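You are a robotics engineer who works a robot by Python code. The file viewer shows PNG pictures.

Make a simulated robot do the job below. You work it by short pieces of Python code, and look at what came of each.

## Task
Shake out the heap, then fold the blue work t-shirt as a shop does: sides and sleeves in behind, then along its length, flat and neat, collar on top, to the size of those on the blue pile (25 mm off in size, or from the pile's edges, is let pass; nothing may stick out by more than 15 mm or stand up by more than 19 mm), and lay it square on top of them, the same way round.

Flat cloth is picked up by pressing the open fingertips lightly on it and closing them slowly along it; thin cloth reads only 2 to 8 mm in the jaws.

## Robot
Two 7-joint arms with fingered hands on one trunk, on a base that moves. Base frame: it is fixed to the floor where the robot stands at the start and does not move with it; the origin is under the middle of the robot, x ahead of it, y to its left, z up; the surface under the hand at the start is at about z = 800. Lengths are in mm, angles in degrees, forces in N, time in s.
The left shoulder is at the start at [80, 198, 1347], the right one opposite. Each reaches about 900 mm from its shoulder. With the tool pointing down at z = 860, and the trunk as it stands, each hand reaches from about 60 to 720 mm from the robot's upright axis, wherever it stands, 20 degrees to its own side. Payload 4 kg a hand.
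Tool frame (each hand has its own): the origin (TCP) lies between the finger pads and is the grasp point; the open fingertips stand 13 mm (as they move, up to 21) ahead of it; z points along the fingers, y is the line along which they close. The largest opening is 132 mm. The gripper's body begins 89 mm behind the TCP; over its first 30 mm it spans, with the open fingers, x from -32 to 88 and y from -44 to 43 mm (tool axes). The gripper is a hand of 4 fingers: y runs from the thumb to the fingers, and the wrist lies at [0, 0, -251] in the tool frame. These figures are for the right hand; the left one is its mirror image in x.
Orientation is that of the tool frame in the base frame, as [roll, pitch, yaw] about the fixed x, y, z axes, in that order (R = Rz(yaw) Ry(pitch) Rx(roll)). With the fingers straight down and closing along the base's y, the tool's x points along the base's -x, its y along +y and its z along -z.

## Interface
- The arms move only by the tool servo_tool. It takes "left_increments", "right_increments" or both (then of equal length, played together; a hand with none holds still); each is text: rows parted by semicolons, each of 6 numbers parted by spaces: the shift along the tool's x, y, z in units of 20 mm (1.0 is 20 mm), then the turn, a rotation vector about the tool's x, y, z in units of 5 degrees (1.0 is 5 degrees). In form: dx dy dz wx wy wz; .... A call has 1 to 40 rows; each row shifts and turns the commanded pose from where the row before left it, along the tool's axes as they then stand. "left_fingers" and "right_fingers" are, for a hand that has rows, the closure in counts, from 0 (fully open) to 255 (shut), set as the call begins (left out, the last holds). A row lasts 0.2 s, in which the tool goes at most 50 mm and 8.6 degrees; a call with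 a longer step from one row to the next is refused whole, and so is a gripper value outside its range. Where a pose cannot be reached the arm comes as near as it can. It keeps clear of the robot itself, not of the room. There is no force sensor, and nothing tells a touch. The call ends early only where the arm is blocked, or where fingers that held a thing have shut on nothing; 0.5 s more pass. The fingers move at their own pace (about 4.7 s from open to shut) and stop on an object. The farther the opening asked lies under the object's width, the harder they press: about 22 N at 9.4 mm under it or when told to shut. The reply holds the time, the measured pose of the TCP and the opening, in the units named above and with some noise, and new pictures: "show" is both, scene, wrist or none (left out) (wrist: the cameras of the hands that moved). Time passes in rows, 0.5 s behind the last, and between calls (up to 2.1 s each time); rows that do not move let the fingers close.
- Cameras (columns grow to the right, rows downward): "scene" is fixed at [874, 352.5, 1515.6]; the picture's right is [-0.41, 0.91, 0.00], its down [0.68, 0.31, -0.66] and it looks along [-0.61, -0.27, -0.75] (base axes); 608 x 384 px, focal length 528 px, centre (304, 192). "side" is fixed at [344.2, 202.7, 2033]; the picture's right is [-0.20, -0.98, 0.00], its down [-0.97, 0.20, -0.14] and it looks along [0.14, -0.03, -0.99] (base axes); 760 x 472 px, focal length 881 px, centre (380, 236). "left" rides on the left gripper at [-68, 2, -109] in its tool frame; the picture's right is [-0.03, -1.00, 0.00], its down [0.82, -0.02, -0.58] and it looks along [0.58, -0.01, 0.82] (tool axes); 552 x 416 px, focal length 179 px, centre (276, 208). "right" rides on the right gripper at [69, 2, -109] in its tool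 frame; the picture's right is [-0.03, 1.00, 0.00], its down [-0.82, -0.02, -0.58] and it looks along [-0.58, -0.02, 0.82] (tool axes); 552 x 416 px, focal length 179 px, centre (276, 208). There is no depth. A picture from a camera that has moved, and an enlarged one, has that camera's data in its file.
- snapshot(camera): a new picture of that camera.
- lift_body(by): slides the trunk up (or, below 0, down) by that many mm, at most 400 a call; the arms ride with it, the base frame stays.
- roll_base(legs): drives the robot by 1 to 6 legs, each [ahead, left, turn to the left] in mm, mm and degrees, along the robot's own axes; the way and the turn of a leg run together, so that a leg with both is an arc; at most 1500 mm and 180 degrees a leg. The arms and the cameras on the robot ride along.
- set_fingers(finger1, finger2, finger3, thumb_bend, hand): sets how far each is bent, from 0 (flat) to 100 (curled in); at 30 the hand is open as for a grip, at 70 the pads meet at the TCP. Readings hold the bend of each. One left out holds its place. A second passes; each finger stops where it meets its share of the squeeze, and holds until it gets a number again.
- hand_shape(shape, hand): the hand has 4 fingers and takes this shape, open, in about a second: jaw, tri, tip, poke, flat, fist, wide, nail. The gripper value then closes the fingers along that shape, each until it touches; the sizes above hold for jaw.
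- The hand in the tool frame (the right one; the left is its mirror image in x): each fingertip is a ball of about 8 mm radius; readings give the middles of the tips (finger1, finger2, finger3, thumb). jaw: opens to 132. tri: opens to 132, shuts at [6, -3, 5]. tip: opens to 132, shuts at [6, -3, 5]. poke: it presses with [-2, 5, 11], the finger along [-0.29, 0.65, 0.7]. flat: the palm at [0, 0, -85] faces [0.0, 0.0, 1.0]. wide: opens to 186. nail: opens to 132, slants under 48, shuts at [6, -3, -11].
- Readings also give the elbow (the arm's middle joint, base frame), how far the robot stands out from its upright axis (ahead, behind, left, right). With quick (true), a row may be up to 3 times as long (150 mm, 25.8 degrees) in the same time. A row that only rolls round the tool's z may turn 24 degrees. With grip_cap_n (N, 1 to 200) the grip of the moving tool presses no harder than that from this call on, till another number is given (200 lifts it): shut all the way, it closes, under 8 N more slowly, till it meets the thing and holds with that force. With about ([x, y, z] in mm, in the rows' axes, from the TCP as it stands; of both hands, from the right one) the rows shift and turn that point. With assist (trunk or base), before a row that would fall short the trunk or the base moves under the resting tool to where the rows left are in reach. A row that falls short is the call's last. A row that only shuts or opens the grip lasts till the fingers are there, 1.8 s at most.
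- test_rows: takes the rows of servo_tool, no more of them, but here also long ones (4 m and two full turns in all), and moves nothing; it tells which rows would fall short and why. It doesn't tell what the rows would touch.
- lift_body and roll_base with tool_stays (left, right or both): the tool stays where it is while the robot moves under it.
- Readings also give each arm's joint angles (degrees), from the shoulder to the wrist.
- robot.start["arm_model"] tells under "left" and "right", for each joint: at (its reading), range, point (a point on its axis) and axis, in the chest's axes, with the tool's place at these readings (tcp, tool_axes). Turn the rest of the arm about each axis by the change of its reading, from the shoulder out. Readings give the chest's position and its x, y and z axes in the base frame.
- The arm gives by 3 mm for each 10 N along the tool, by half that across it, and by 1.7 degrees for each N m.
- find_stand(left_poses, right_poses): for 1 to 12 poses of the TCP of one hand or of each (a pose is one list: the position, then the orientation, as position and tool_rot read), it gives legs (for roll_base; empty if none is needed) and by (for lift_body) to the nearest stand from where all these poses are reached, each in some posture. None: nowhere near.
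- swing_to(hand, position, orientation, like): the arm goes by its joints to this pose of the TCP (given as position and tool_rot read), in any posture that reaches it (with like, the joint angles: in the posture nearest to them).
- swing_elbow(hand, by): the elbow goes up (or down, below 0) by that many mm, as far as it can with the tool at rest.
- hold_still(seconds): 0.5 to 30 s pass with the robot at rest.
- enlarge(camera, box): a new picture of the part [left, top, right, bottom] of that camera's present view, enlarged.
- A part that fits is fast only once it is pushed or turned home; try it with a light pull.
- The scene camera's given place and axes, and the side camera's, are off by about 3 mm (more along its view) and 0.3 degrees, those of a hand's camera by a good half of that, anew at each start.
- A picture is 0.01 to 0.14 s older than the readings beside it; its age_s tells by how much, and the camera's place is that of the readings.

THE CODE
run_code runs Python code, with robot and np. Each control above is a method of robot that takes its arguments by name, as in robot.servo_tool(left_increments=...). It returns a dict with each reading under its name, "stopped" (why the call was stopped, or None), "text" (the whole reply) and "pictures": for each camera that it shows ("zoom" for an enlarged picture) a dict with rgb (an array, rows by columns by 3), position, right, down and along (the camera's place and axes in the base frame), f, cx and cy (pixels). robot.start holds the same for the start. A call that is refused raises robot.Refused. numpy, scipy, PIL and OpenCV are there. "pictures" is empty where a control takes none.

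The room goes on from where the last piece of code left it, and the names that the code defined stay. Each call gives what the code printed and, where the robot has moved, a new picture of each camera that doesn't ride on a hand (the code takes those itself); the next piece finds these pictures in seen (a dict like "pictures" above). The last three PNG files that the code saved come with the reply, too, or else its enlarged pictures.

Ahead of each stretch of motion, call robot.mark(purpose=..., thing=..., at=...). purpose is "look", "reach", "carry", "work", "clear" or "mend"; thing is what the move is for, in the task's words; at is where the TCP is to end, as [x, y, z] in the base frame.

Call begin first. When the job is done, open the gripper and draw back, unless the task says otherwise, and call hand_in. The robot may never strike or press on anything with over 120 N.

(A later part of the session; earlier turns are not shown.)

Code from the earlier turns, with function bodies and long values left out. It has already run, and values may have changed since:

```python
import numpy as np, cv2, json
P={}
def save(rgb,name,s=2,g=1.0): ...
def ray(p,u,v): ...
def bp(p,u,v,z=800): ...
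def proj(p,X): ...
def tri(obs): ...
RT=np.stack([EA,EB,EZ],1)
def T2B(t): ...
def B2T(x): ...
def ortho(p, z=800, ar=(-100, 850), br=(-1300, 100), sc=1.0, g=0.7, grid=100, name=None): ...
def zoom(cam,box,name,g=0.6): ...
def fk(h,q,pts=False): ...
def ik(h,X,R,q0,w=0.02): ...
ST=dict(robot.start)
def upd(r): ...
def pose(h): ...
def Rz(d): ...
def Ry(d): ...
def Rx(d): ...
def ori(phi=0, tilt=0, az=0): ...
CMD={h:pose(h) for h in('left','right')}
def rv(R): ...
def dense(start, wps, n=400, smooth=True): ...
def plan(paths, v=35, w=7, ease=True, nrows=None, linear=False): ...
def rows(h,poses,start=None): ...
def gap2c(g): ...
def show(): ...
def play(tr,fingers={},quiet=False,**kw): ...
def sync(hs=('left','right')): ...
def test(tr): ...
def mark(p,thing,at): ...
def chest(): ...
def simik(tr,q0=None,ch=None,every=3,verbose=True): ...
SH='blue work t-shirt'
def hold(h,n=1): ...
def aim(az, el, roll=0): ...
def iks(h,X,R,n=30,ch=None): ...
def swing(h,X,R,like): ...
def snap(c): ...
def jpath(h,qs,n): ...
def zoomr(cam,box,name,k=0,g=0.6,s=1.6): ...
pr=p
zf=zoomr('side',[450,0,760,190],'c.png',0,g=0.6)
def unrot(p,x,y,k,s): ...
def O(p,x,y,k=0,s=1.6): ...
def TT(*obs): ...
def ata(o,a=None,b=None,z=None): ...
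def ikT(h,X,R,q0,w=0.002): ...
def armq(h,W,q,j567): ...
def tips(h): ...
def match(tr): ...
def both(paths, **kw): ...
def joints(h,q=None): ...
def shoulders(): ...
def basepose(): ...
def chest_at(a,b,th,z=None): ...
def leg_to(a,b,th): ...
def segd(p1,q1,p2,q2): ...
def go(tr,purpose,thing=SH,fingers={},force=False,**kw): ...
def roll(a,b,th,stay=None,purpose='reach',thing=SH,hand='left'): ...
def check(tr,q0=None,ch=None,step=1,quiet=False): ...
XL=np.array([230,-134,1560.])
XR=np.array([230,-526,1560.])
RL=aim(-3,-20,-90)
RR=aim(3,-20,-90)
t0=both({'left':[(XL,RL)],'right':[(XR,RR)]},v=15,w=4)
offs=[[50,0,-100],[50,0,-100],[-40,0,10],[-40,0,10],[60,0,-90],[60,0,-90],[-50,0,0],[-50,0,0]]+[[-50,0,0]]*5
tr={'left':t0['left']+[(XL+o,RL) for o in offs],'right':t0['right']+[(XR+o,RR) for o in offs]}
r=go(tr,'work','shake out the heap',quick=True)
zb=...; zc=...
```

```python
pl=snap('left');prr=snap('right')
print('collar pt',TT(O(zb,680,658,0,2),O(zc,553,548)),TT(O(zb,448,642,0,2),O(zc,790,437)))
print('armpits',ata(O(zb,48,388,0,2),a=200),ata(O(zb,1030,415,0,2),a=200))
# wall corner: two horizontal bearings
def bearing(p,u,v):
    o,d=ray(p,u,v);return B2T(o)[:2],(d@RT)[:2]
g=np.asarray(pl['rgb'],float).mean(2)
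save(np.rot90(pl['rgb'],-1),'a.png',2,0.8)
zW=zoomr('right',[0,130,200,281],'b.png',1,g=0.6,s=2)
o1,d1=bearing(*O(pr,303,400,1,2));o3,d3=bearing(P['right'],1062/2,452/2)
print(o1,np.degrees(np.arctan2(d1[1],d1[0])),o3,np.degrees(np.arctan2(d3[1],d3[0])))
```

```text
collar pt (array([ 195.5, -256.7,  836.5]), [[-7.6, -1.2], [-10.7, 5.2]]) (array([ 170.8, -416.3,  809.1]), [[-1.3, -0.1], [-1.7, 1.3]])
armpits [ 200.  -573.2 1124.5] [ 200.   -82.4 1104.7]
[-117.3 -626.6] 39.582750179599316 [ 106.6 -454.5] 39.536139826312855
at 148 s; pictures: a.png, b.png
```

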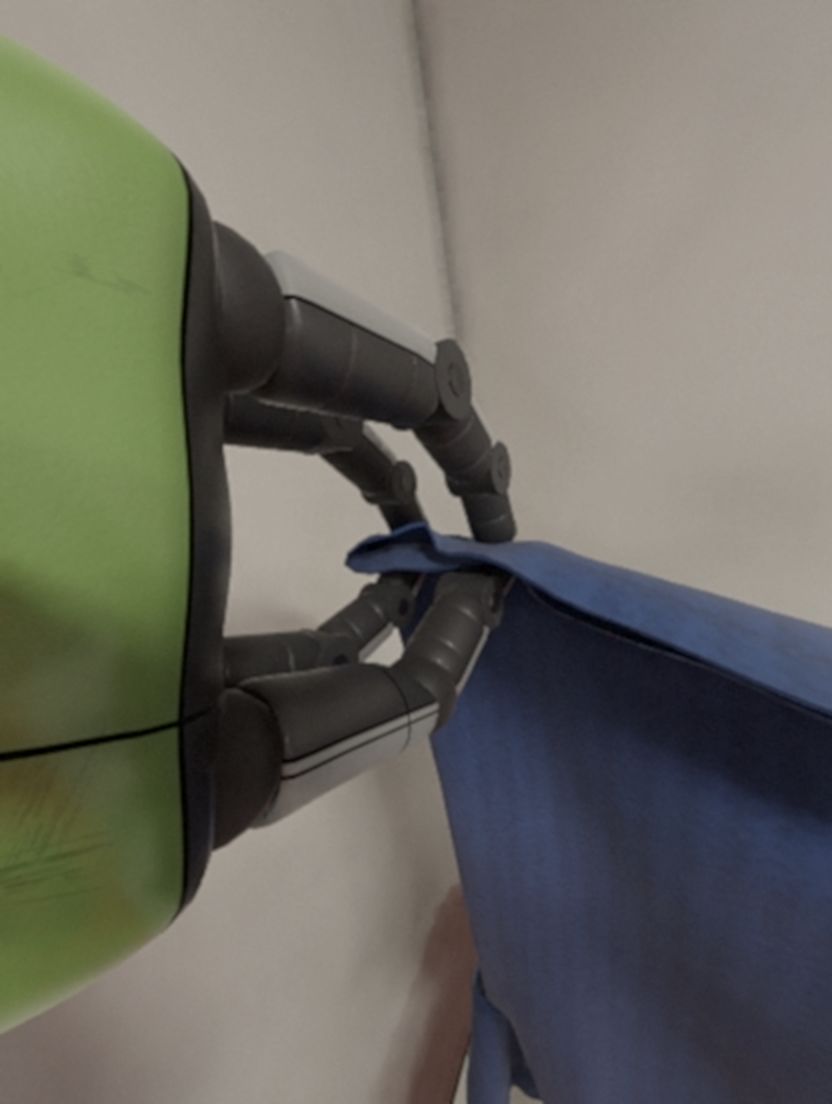

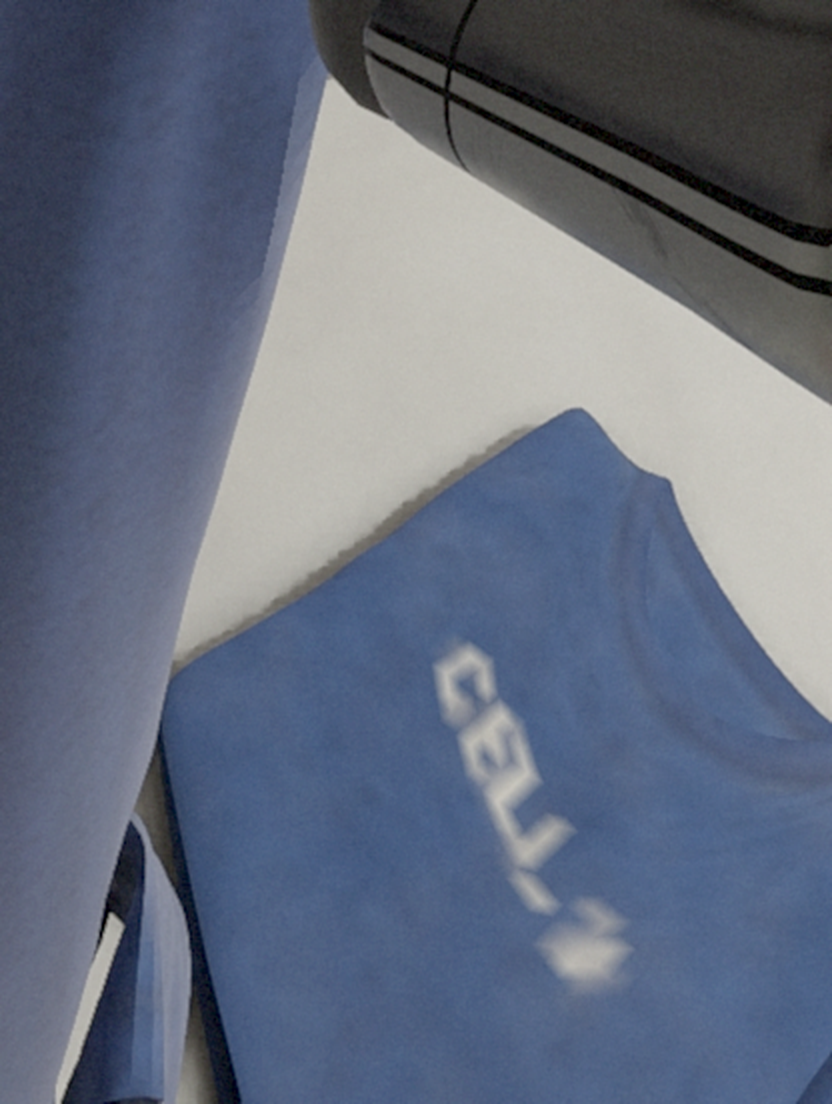

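```python
zb=zoomr('scene',[190,240,400,372],'a.png',0,g=0.5,s=2)
zc=zoomr('side',[280,110,500,247],'b.png',0,g=0.5)
o2,d2=bearing(*O(pl,440,200,-1,2));print(o2,np.degrees(np.arctan2(d2[1],d2[0])))
for o,d in((o1,d1),(o3,d3)):
    t=np.linalg.solve(np.c_[d,-d2],o2-o);print('wall corner',o+d*t[0])
```

```text
[  72.4 -198.6] 22.707847196436717
wall corner [736.6  79.4]
wall corner [770.6  93.6]
at 150 s; pictures: a.png, b.png
```

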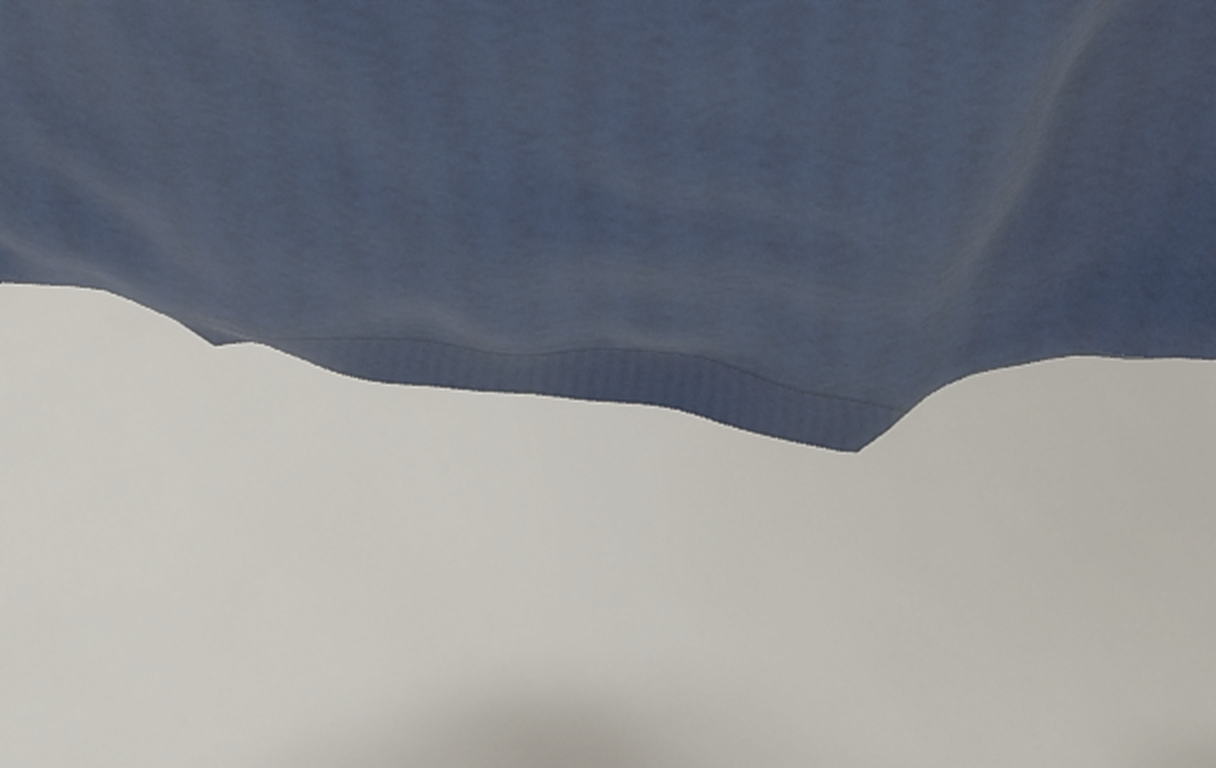

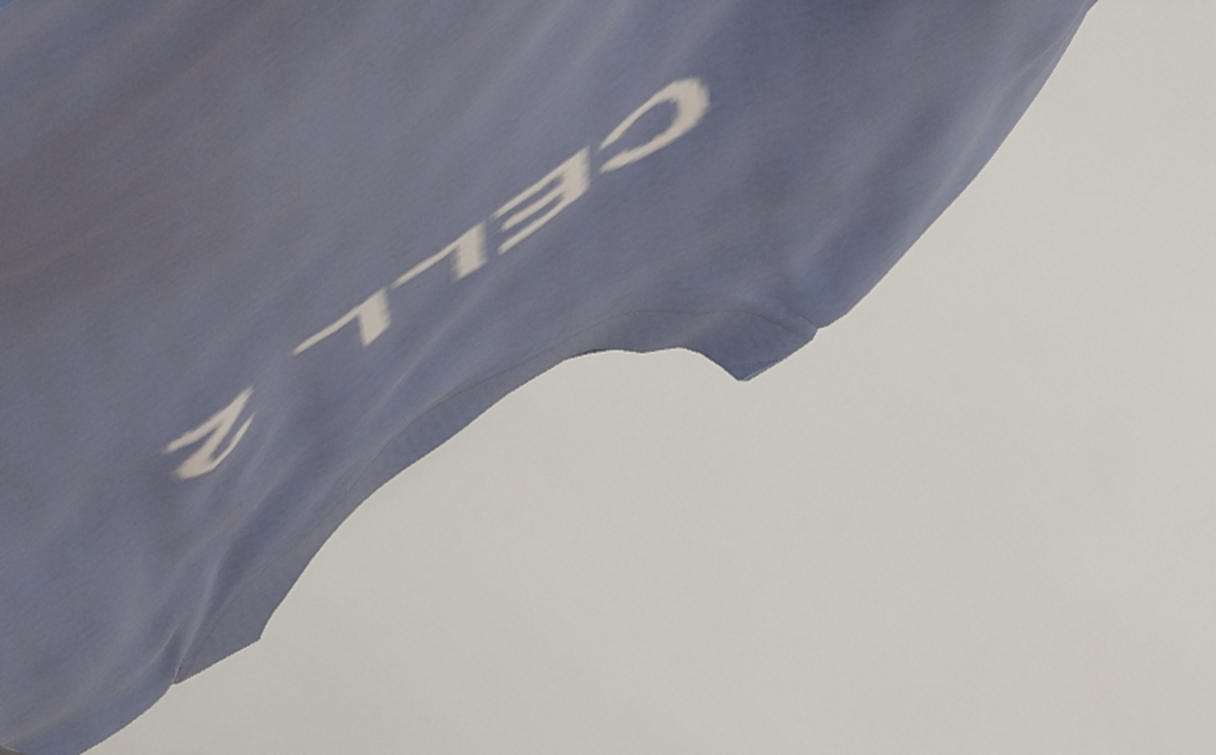

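```python
print(TT(O(zb,857,452,0,2),O(zc,260,638)),TT(O(zb,900,408,0,2),O(zc,175,683)))
print(TT(O(zb,215,345,0,2),O(zc,818,328)),TT(O(zb,250,342,0,2),O(zc,742,380)))
ortho(zW,z=826,ar=(50,450),br=(-1020,-570),sc=2,grid=50,name='a.png')
ortho(zf,z=826,ar=(50,450),br=(-1020,-570),sc=2,grid=50,name='b.png')
```

```text
(array([ 191.2, -257.7,  859.6]), [[-16.4, -2.4], [-18.2, 9.1]]) (array([ 190.2, -241.2,  876.8]), [[-1.2, -0.1], [-1.5, 0.8]])
(array([ 170.6, -411.2,  872.6]), [[-17.5, -1.6], [-17.4, 12.8]]) (array([ 170.9, -395.6,  873.2]), [[-2.6, -0.1], [-2.7, 2.0]])
at 150 s; pictures: a.png, b.png
```

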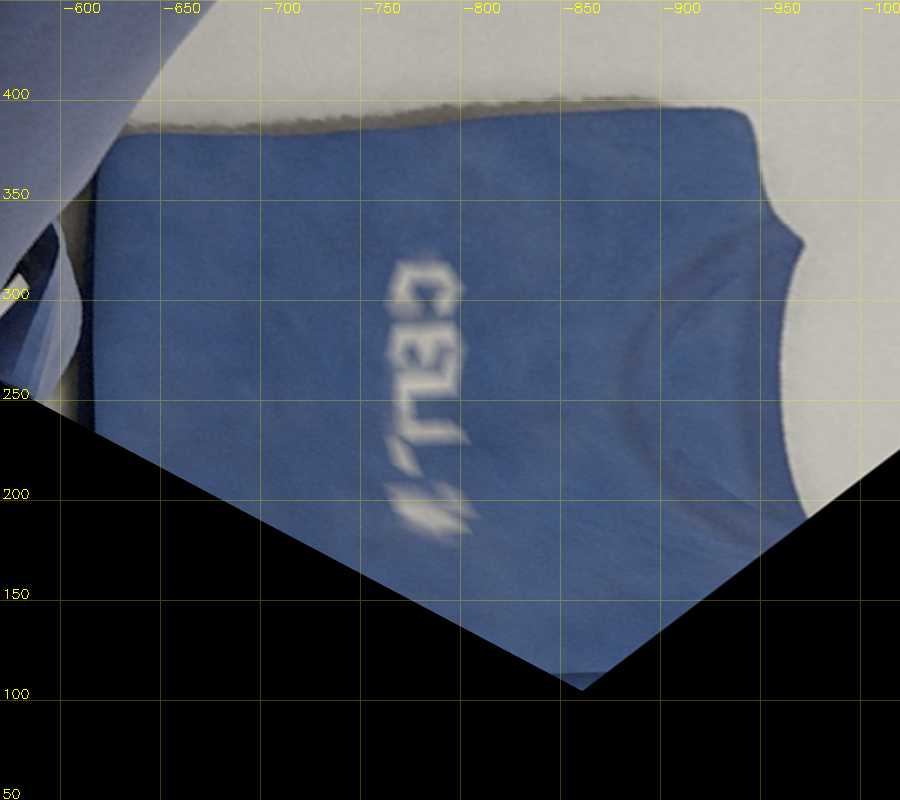

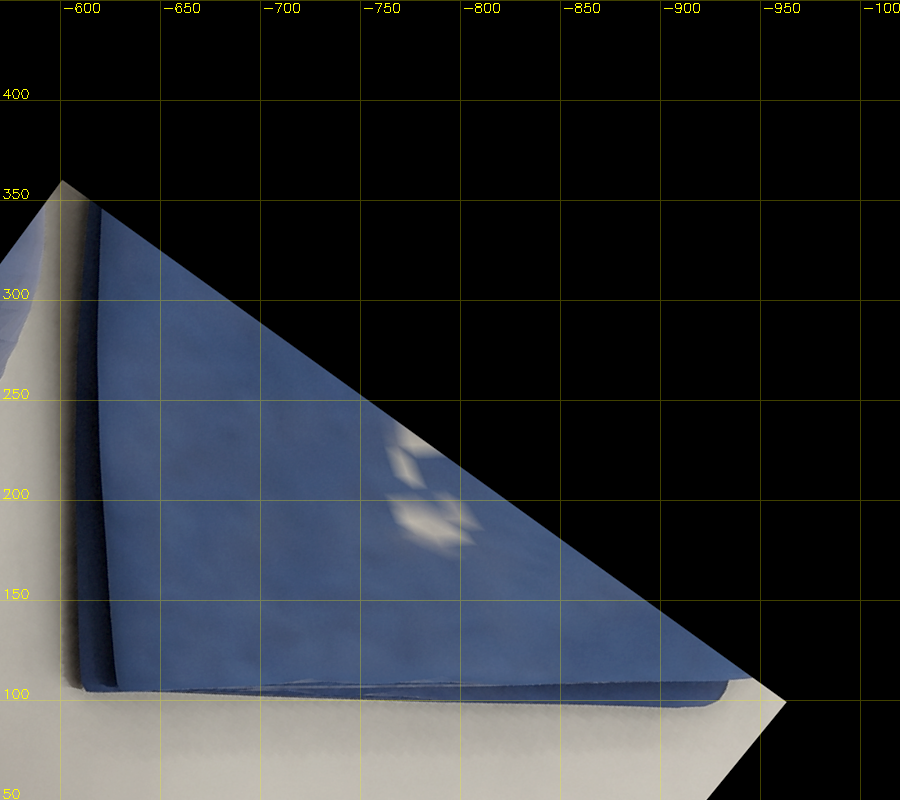

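```python
ps=snap('side');a0,b0,t0=basepose()
def inrobot(u,v,z): t=B2T(bp(ps,u,v,z));return (Rz(-t0)@(t-[a0,b0,0]))
print([inrobot(u,v,235) for u,v in [(556,383),(440,436),(480,388),(520,350),(560,344),(620,385),(690,450)]])
print([inrobot(u,v,150) for u,v in [(440,436),(480,388)]])
BC=-350
def layposes(A0=720,half=196):
    W=[(0,745,8),(4,705,10),(70,655,18),(170,595,28),(290,505,38),(430,368,50),(560,220,60),(640,112,68)]
    return {h:[([A0-da,BC+sg*half,800+hh],aim(0,-el,-90)) for da,hh,el in W] for h,sg in(('left',1),('right',-1))}
LP=layposes()
save_cmd=dict(CMD)
ch=chest_at(-210,BC,0)
for h in CMD: CMD[h]=(np.array(LP[h][0][0],float),LP[h][0][1])
tr=plan({h:LP[h][1:] for h in LP},v=32,w=6)
check(tr,ch=ch,q0={'left':[0,90,0,25,20,-30,0],'right':[0,90,0,25,20,-30,0]});print(len(tr['left']))
check({h:[CMD[h]] for h in CMD},ch=ch,q0={'left':[0,90,0,25,20,-30,0],'right':[0,90,0,25,20,-30,0]})
CMD.update(save_cmd)
```

```text
[array([ 140.7, -127.6,  235. ]), array([235.2, 111.2, 235. ]), array([243.2, -13.3, 235. ]), array([ 237.5, -125. ,  235. ]), array([ 187.9, -190.5,  235. ]), array([  45.9, -214.8,  235. ]), array([-139.6, -217.7,  235. ])]
[array([226.4, 112.1, 150. ]), array([234.7, -18.2, 150. ])]
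left end q [  -1.  -58.   31.  134.   32. -103.   33.] {'err': 0, 'j2': -58, 'marg': 24, 'wb': -149, 'zmin': 1113, 'body': 198}
right end q [  -1.  -58.   31.  134.   32. -103.   33.] {'err': 0, 'j2': -58, 'marg': 24, 'wb': -546, 'zmin': 1112, 'body': 200}
arms apart 392 NOT OK
31
left end q [ -0. 106.  -4.  18.  11. -44.  12.] {'err': 0, 'j2': 99, 'marg': 99, 'wb': -152, 'zmin': 1391, 'body': 365}
right end q [ -0. 107.  -6.  18.  11. -43.  11.] {'err': 0, 'j2': 99, 'marg': 99, 'wb': -546, 'zmin': 1394, 'body': 366}
arms apart 392 OK
at 150 s; pictures: none, as the robot has not moved
```

```python
a0,b0,t0=basepose()
def fromrobot(x,y,z): return np.array([a0,b0,0])+Rz(t0)@np.array([x,y,0])+[0,0,z]
tr=both({'left':[(fromrobot(925,196,1555),aim(t0,-8,-90))],'right':[(fromrobot(925,-196,1555),aim(t0,-8,-90))]},v=25,w=5)
print([round(np.linalg.norm(a[0]-b[0])) for a,b in zip(tr['left'],tr['right'])])
r=go(tr,'carry')
if r:
    r=roll(-212,BC,0,purpose='carry')
    save(np.rot90(snap('left')['rgb'],-1),'a.png',2,0.6);save(np.rot90(snap('right')['rgb'],1),'b.png',2,0.6)
```

```text
[392, 392, 391, 391, 391, 391, 391, 391, 391, 391, 391, 391, 391, 391, 391, 392, 392, 392]
left end q [ -0. 102.   1.  20.  12. -48.  13.] {'err': 0, 'j2': 44, 'marg': 34, 'wb': -28, 'zmin': 1347, 'body': 328}
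right end q [  0. 101.   2.  21.  12. -49.  13.] {'err': 0, 'j2': 36, 'marg': 18, 'wb': -415, 'zmin': 1332, 'body': 321}
arms apart 391 OK
t 155.0 rows 18
left [ 477.4  -29.1 1557.1] err [-0.3 -0.8  2.1] 0.1 deg gap 0.0 q [-0.5, 99.3, 6.1, 19.5, 12.6, -49.7, 13.4]
right [ 542.5 -413.6 1555.4] err [-1.9  1.   0.4] 0.2 deg gap 0.0 q [0.1, 96.2, 8.0, 22.9, 13.5, -52.2, 14.2]
leg [190.7, 12.7, -9.8] stopped None base [-211.  -351.3    0.1] t 157.8
left [ 716.3 -155.1 1556. ] err [ 238.6 -126.8    1. ] 9.9 deg gap 0.0 q [-0.6, 100.1, 5.3, 19.1, 12.5, -49.3, 13.3]
right [ 714.  -545.4 1554.1] err [ 169.6 -130.8   -0.9] 9.9 deg gap 0.0 q [0.1, 96.3, 8.0, 22.8, 13.6, -52.2, 14.1]
at 159 s; pictures: scene, side, a.png, b.png
```

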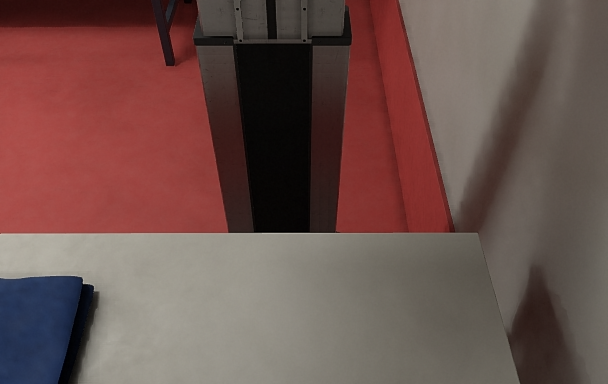

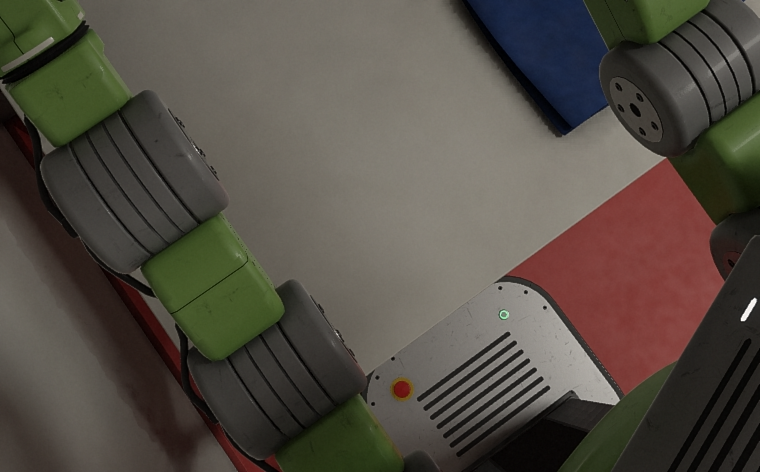

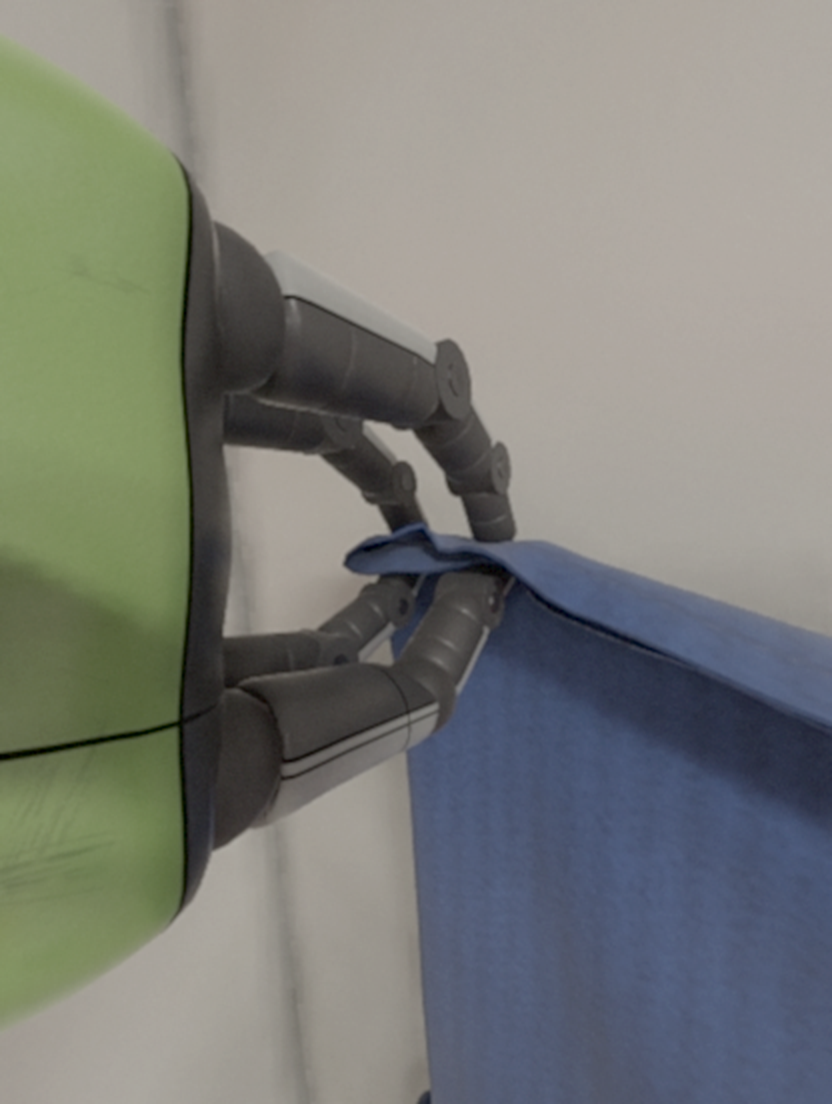

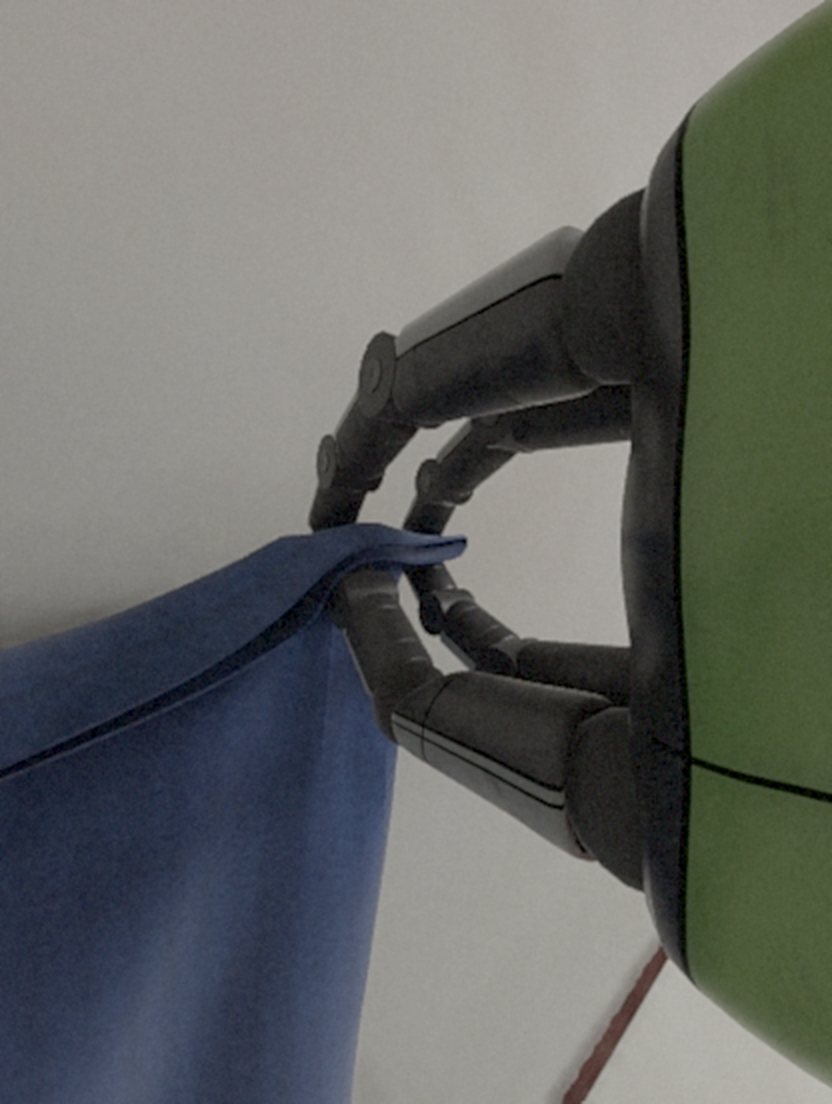

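```python
def sym(W,half=196,bc=None):
    bc=BC if bc is None else bc
    return {h:[([a,bc+sg*half,800+hh],aim(0,-el,-90)) for a,hh,el in W] for h,sg in(('left',1),('right',-1))}
tr=plan(sym([(712,715,10),(650,660,18),(550,598,28),(470,510,34),(430,430,40)]),v=32,w=6)
r=go(tr,'work','shake out the heap')
if r:
    zc=zoomr('side',[0,0,560,348],'a.png',0,g=0.5)
    save(np.rot90(snap('right')['rgb'],1),'b.png',2,0.6)
```

```text
left end q [  -0.    0.   70.   77.   41. -121.   42.] {'err': 0, 'j2': 0, 'marg': 43, 'wb': -152, 'zmin': 1153, 'body': 246}
right end q [  -0.    2.   67.   80.   42. -123.   43.] {'err': 0, 'j2': 2, 'marg': 41, 'wb': -545, 'zmin': 1148, 'body': 251}
arms apart 391 OK
t 165.4 rows 17
left [ 425.8 -154.2 1229.8] err [-4.2 -0.2 -0.2] 0.2 deg gap 0.0 q [-0.8, -3.1, 76.2, 73.4, 39.4, -118.4, 40.2]
right [ 427.  -545.9 1230. ] err [-3.   0.1  0. ] 0.2 deg gap 0.0 q [0.2, -2.0, 74.2, 75.1, 40.6, -119.5, 40.6]
at 167 s; pictures: scene, side, a.png, b.png
```

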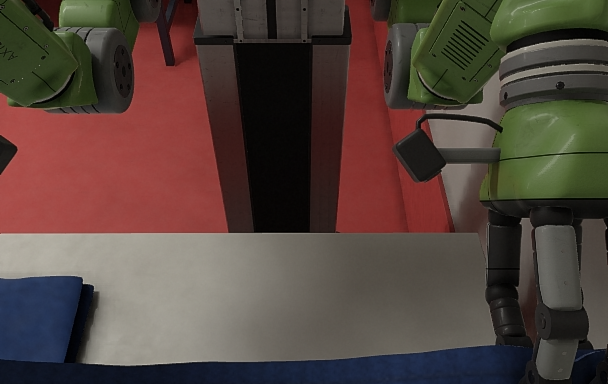

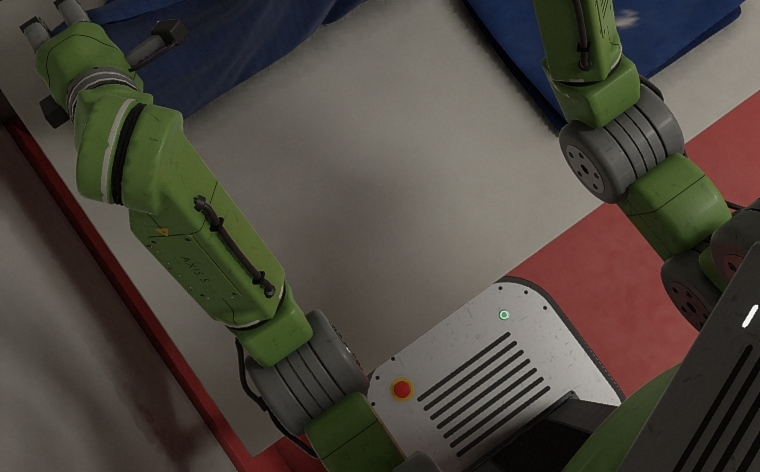

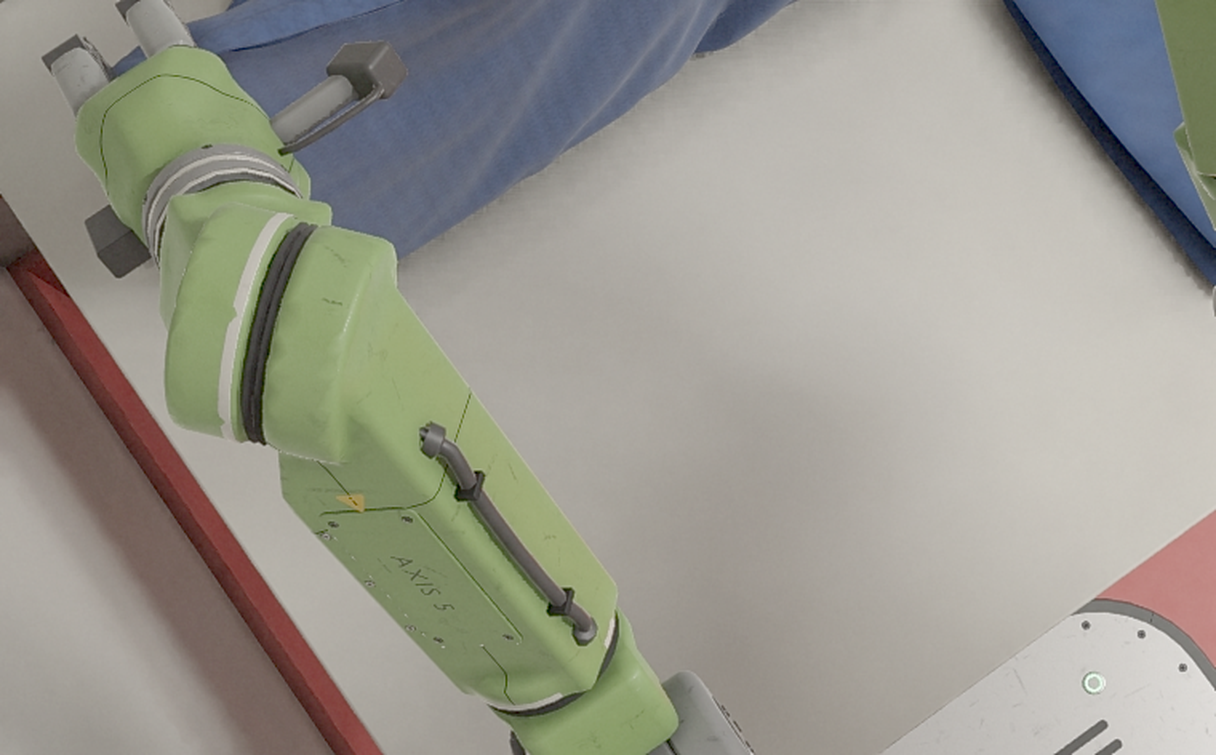

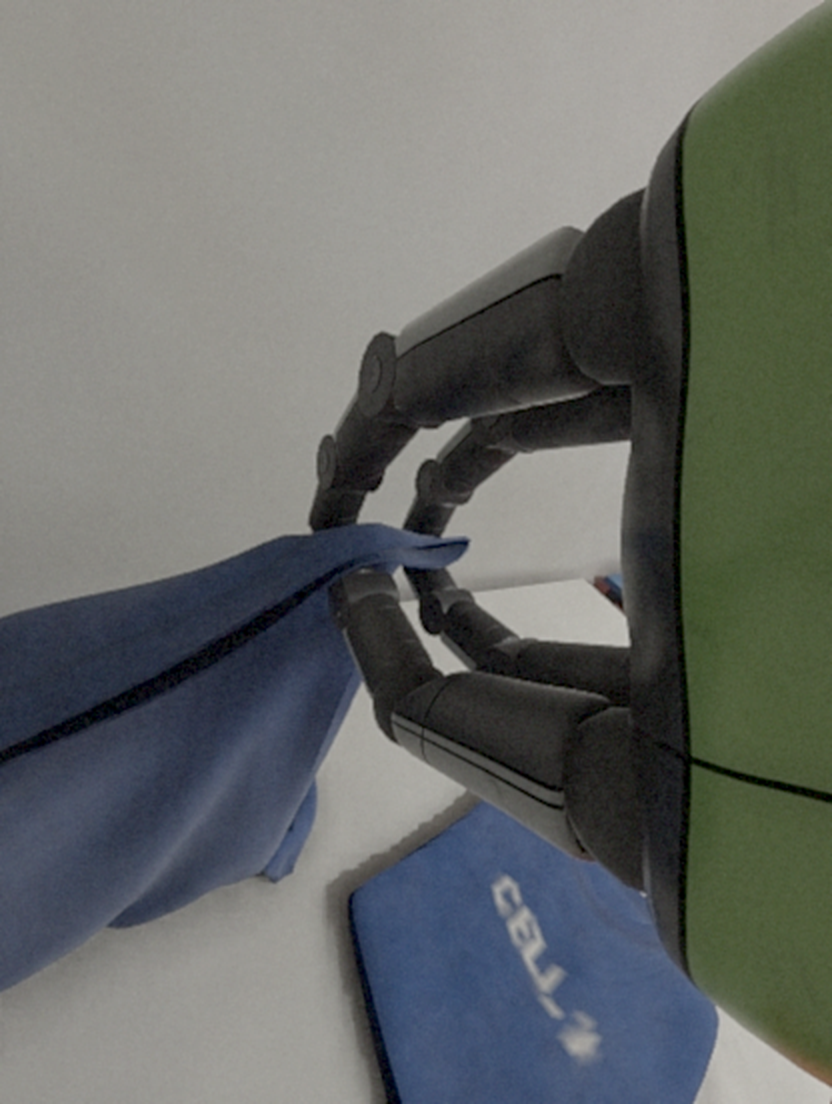

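```python
r=roll(-345,BC,0,purpose='work',thing='shake out the heap')
tr=plan(sym([(165,235,52),(80,115,60),(40,45,62)]),v=28,w=6)
r=go(tr,'work','shake out the heap')
if r:
    ps=snap('side');ortho(ps,name='a.png',br=(-800,100),sc=1.2,g=0.55)
    save(np.rot90(snap('right')['rgb'],1),'b.png',2,0.6);save(np.rot90(snap('left')['rgb'],-1),'c.png',2,0.6)
```

```text
leg [-133.8, 1.4, -0.1] stopped None base [-343.4 -345.5    0.3] t 168.8
left [ 290.4 -153.5 1231. ] err [-139.6    0.5    1. ] 0.2 deg gap 0.0 q [-0.8, -3.0, 76.2, 73.2, 39.4, -118.4, 40.2]
right [ 291.  -544.9 1230.9] err [-139.     1.1    0.9] 0.3 deg gap 0.0 q [0.1, -2.0, 74.1, 75.1, 40.5, -119.5, 40.6]
left end q [ -1. -51.  43. 105.  23. -82.  25.] {'err': 0, 'j2': -51, 'marg': 46, 'wb': -149, 'zmin': 1067, 'body': 199}
right end q [  0. -50.  40. 107.  24. -83.  24.] {'err': 0, 'j2': -50, 'marg': 45, 'wb': -545, 'zmin': 1067, 'body': 199}
arms apart 391 NOT OK
NOT RUN
at 170 s; pictures: scene, side
```

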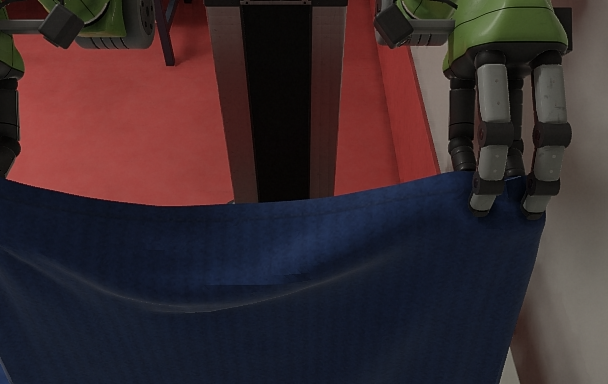

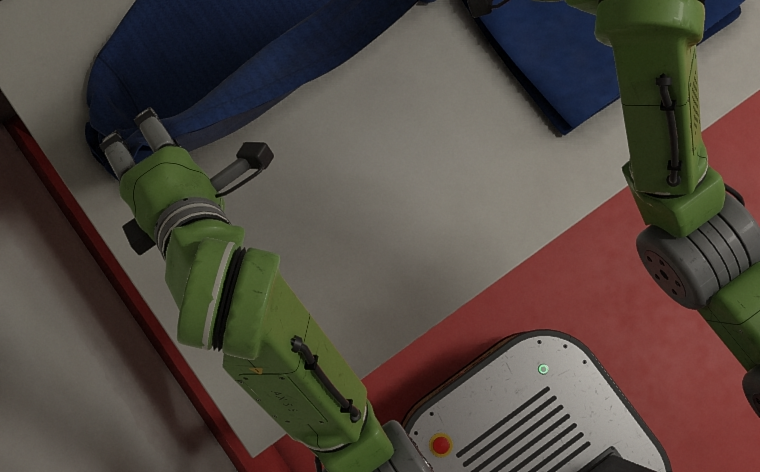

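```python
tr=plan(sym([(165,235,60),(80,115,74),(42,45,80)],half=199),v=28,w=6)
r=go(tr,'work','shake out the heap')
if r:
    ps=snap('side');ortho(ps,name='a.png',br=(-800,100),sc=1.2,g=0.55)
    save(np.rot90(snap('right')['rgb'],1),'b.png',2,0.6);save(np.rot90(snap('left')['rgb'],-1),'c.png',2,0.6)
```

```text
left end q [  -0.  -43.   57.   88.   37. -113.   37.] {'err': 0, 'j2': -44, 'marg': 42, 'wb': -151, 'zmin': 1093, 'body': 199}
right end q [   1.  -42.   55.   90.   37. -114.   37.] {'err': 0, 'j2': -42, 'marg': 40, 'wb': -545, 'zmin': 1093, 'body': 200}
arms apart 391 OK
t 175.2 rows 19
left [  43.9 -151.2  844. ] err [ 1.9 -0.2 -1. ] 0.2 deg gap 0.0 q [-0.6, -45.8, 60.8, 85.8, 35.7, -110.8, 36.3]
right [  46.7 -549.   845. ] err [ 4.7 -0.   0. ] 0.1 deg gap 0.0 q [1.0, -44.2, 58.8, 87.2, 36.7, -112.1, 35.8]
at 175 s; pictures: scene, side, a.png, b.png, c.png
```

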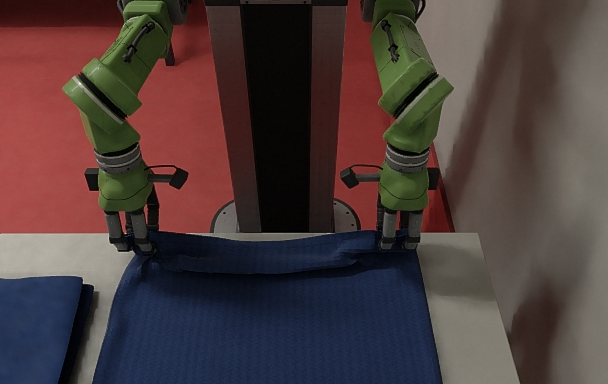

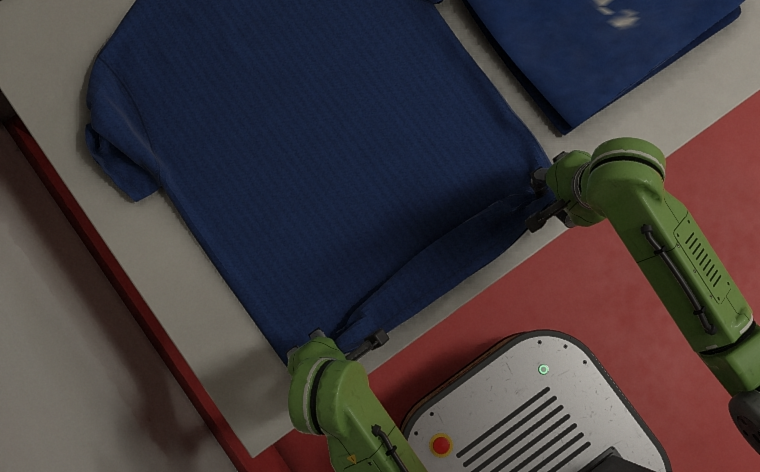

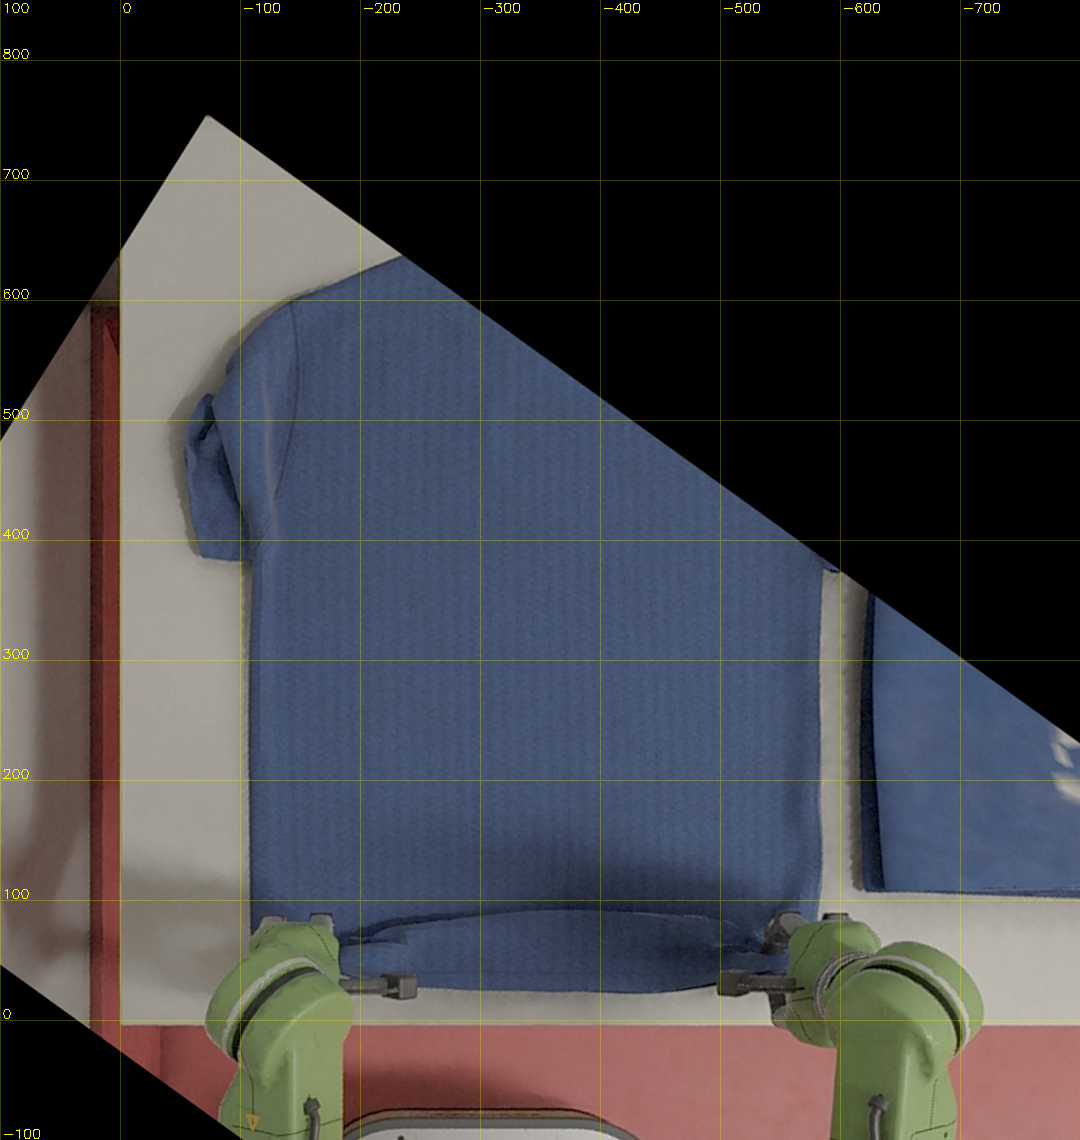

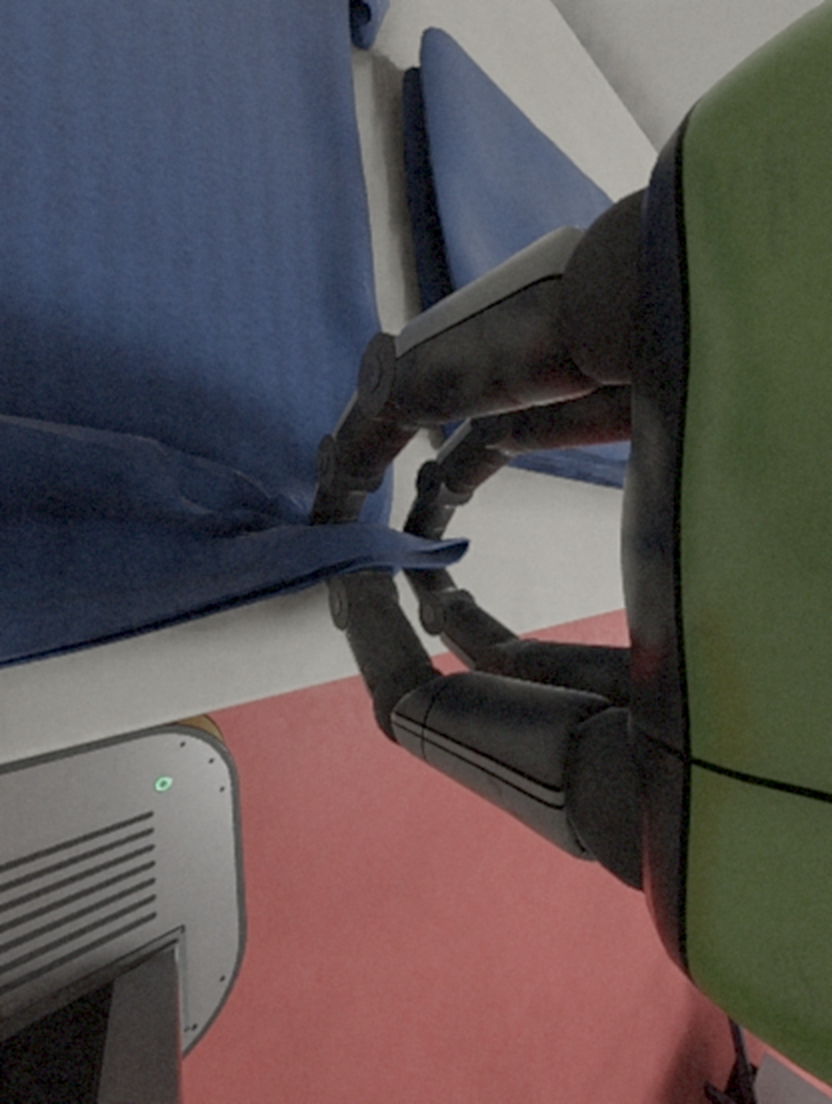

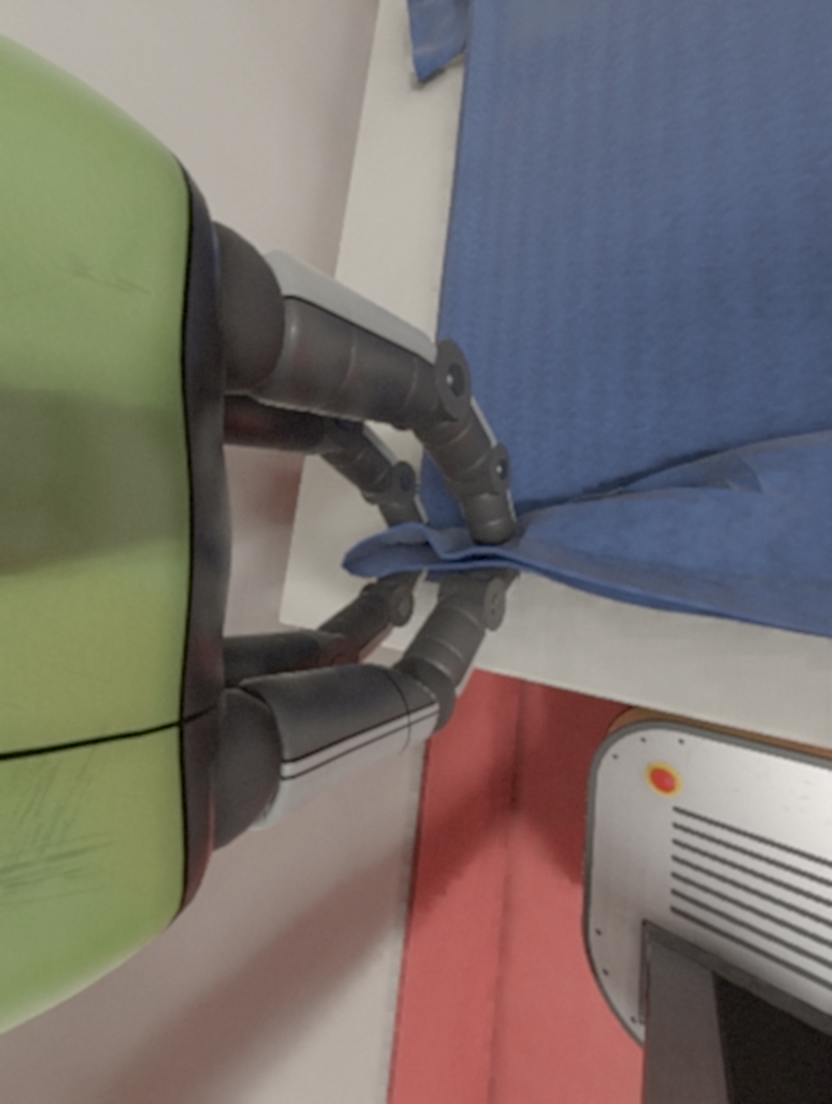

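```python
tr=plan(sym([(16,22,78)],half=197),v=10,w=4)
r=go(tr,'work','shake out the heap')
if r:
    tr={h:hold(h,1) for h in('left','right')}
    mark('clear',SH,CMD['left'][0]);r=play(tr,{'left':gap2c(45),'right':gap2c(45)})
    ps=snap('side');ortho(ps,name='a.png',br=(-800,100),sc=1.2,g=0.55)
    zb=zoomr('scene',[70,180,470,384],'b.png',0,g=0.5,s=2)
```

```text
left end q [  -1.  -50.   56.   91.   32. -102.   32.] {'err': 0, 'j2': -50, 'marg': 54, 'wb': -150, 'zmin': 1068, 'body': 198}
right end q [   0.  -49.   54.   93.   32. -103.   32.] {'err': 0, 'j2': -49, 'marg': 53, 'wb': -545, 'zmin': 1068, 'body': 199}
arms apart 394 NOT OK
NOT RUN
at 175 s; pictures: scene, side
```

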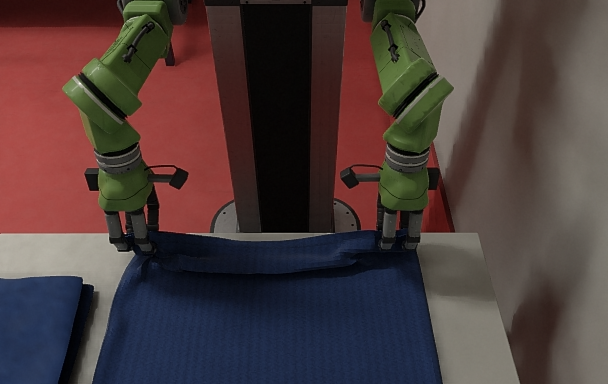

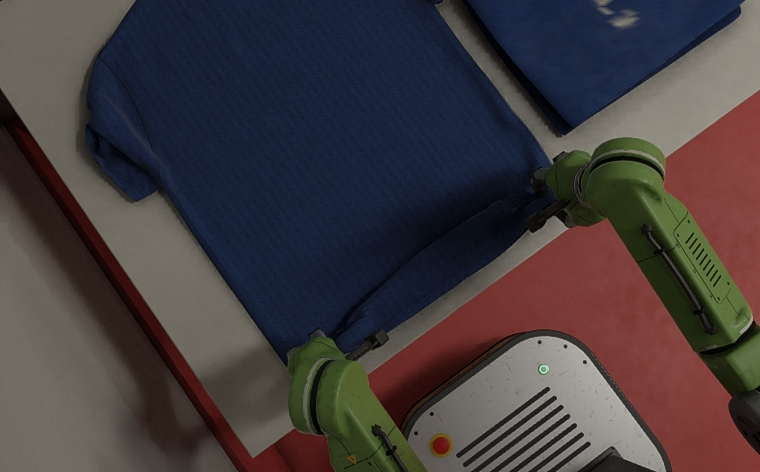

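```python
tr=plan(sym([(16,22,85)],half=197),v=10,w=4)
r=go(tr,'work','shake out the heap')
if r:
    tr={h:hold(h,1) for h in('left','right')}
    mark('clear',SH,CMD['left'][0]);r=play(tr,{'left':gap2c(45),'right':gap2c(45)})
    ps=snap('side');ortho(ps,name='a.png',br=(-800,100),sc=1.2,g=0.55)
    zb=zoomr('scene',[70,180,470,384],'b.png',0,g=0.5,s=2)
```

```text
left end q [  -1.  -46.   60.   83.   37. -113.   37.] {'err': 0, 'j2': -46, 'marg': 51, 'wb': -150, 'zmin': 1072, 'body': 198}
right end q [   0.  -45.   58.   85.   37. -114.   37.] {'err': 0, 'j2': -45, 'marg': 50, 'wb': -545, 'zmin': 1072, 'body': 199}
arms apart 394 OK
t 176.9 rows 6
left [  18.7 -153.6  822.2] err [ 2.7 -0.6  0.2] 0.4 deg gap 0.0 q [-0.7, -46.6, 60.3, 83.6, 37.0, -112.4, 37.2]
right [  20.6 -547.3  822.8] err [ 4.6 -0.3  0.8] 0.1 deg gap 0.0 q [0.6, -45.2, 58.3, 85.0, 37.4, -113.7, 37.1]
t 178.3 rows 1
left [  18.  -153.5  821.3] err [ 2.  -0.5 -0.7] 0.3 deg gap 38.5 q [-0.7, -46.7, 60.2, 83.6, 37.0, -112.3, 37.2]
right [  20.5 -547.4  822. ] err [ 4.5 -0.4  0. ] 0.1 deg gap 38.9 q [0.6, -45.1, 58.2, 84.9, 37.4, -113.8, 37.1]
at 179 s; pictures: scene, side, a.png, b.png
```

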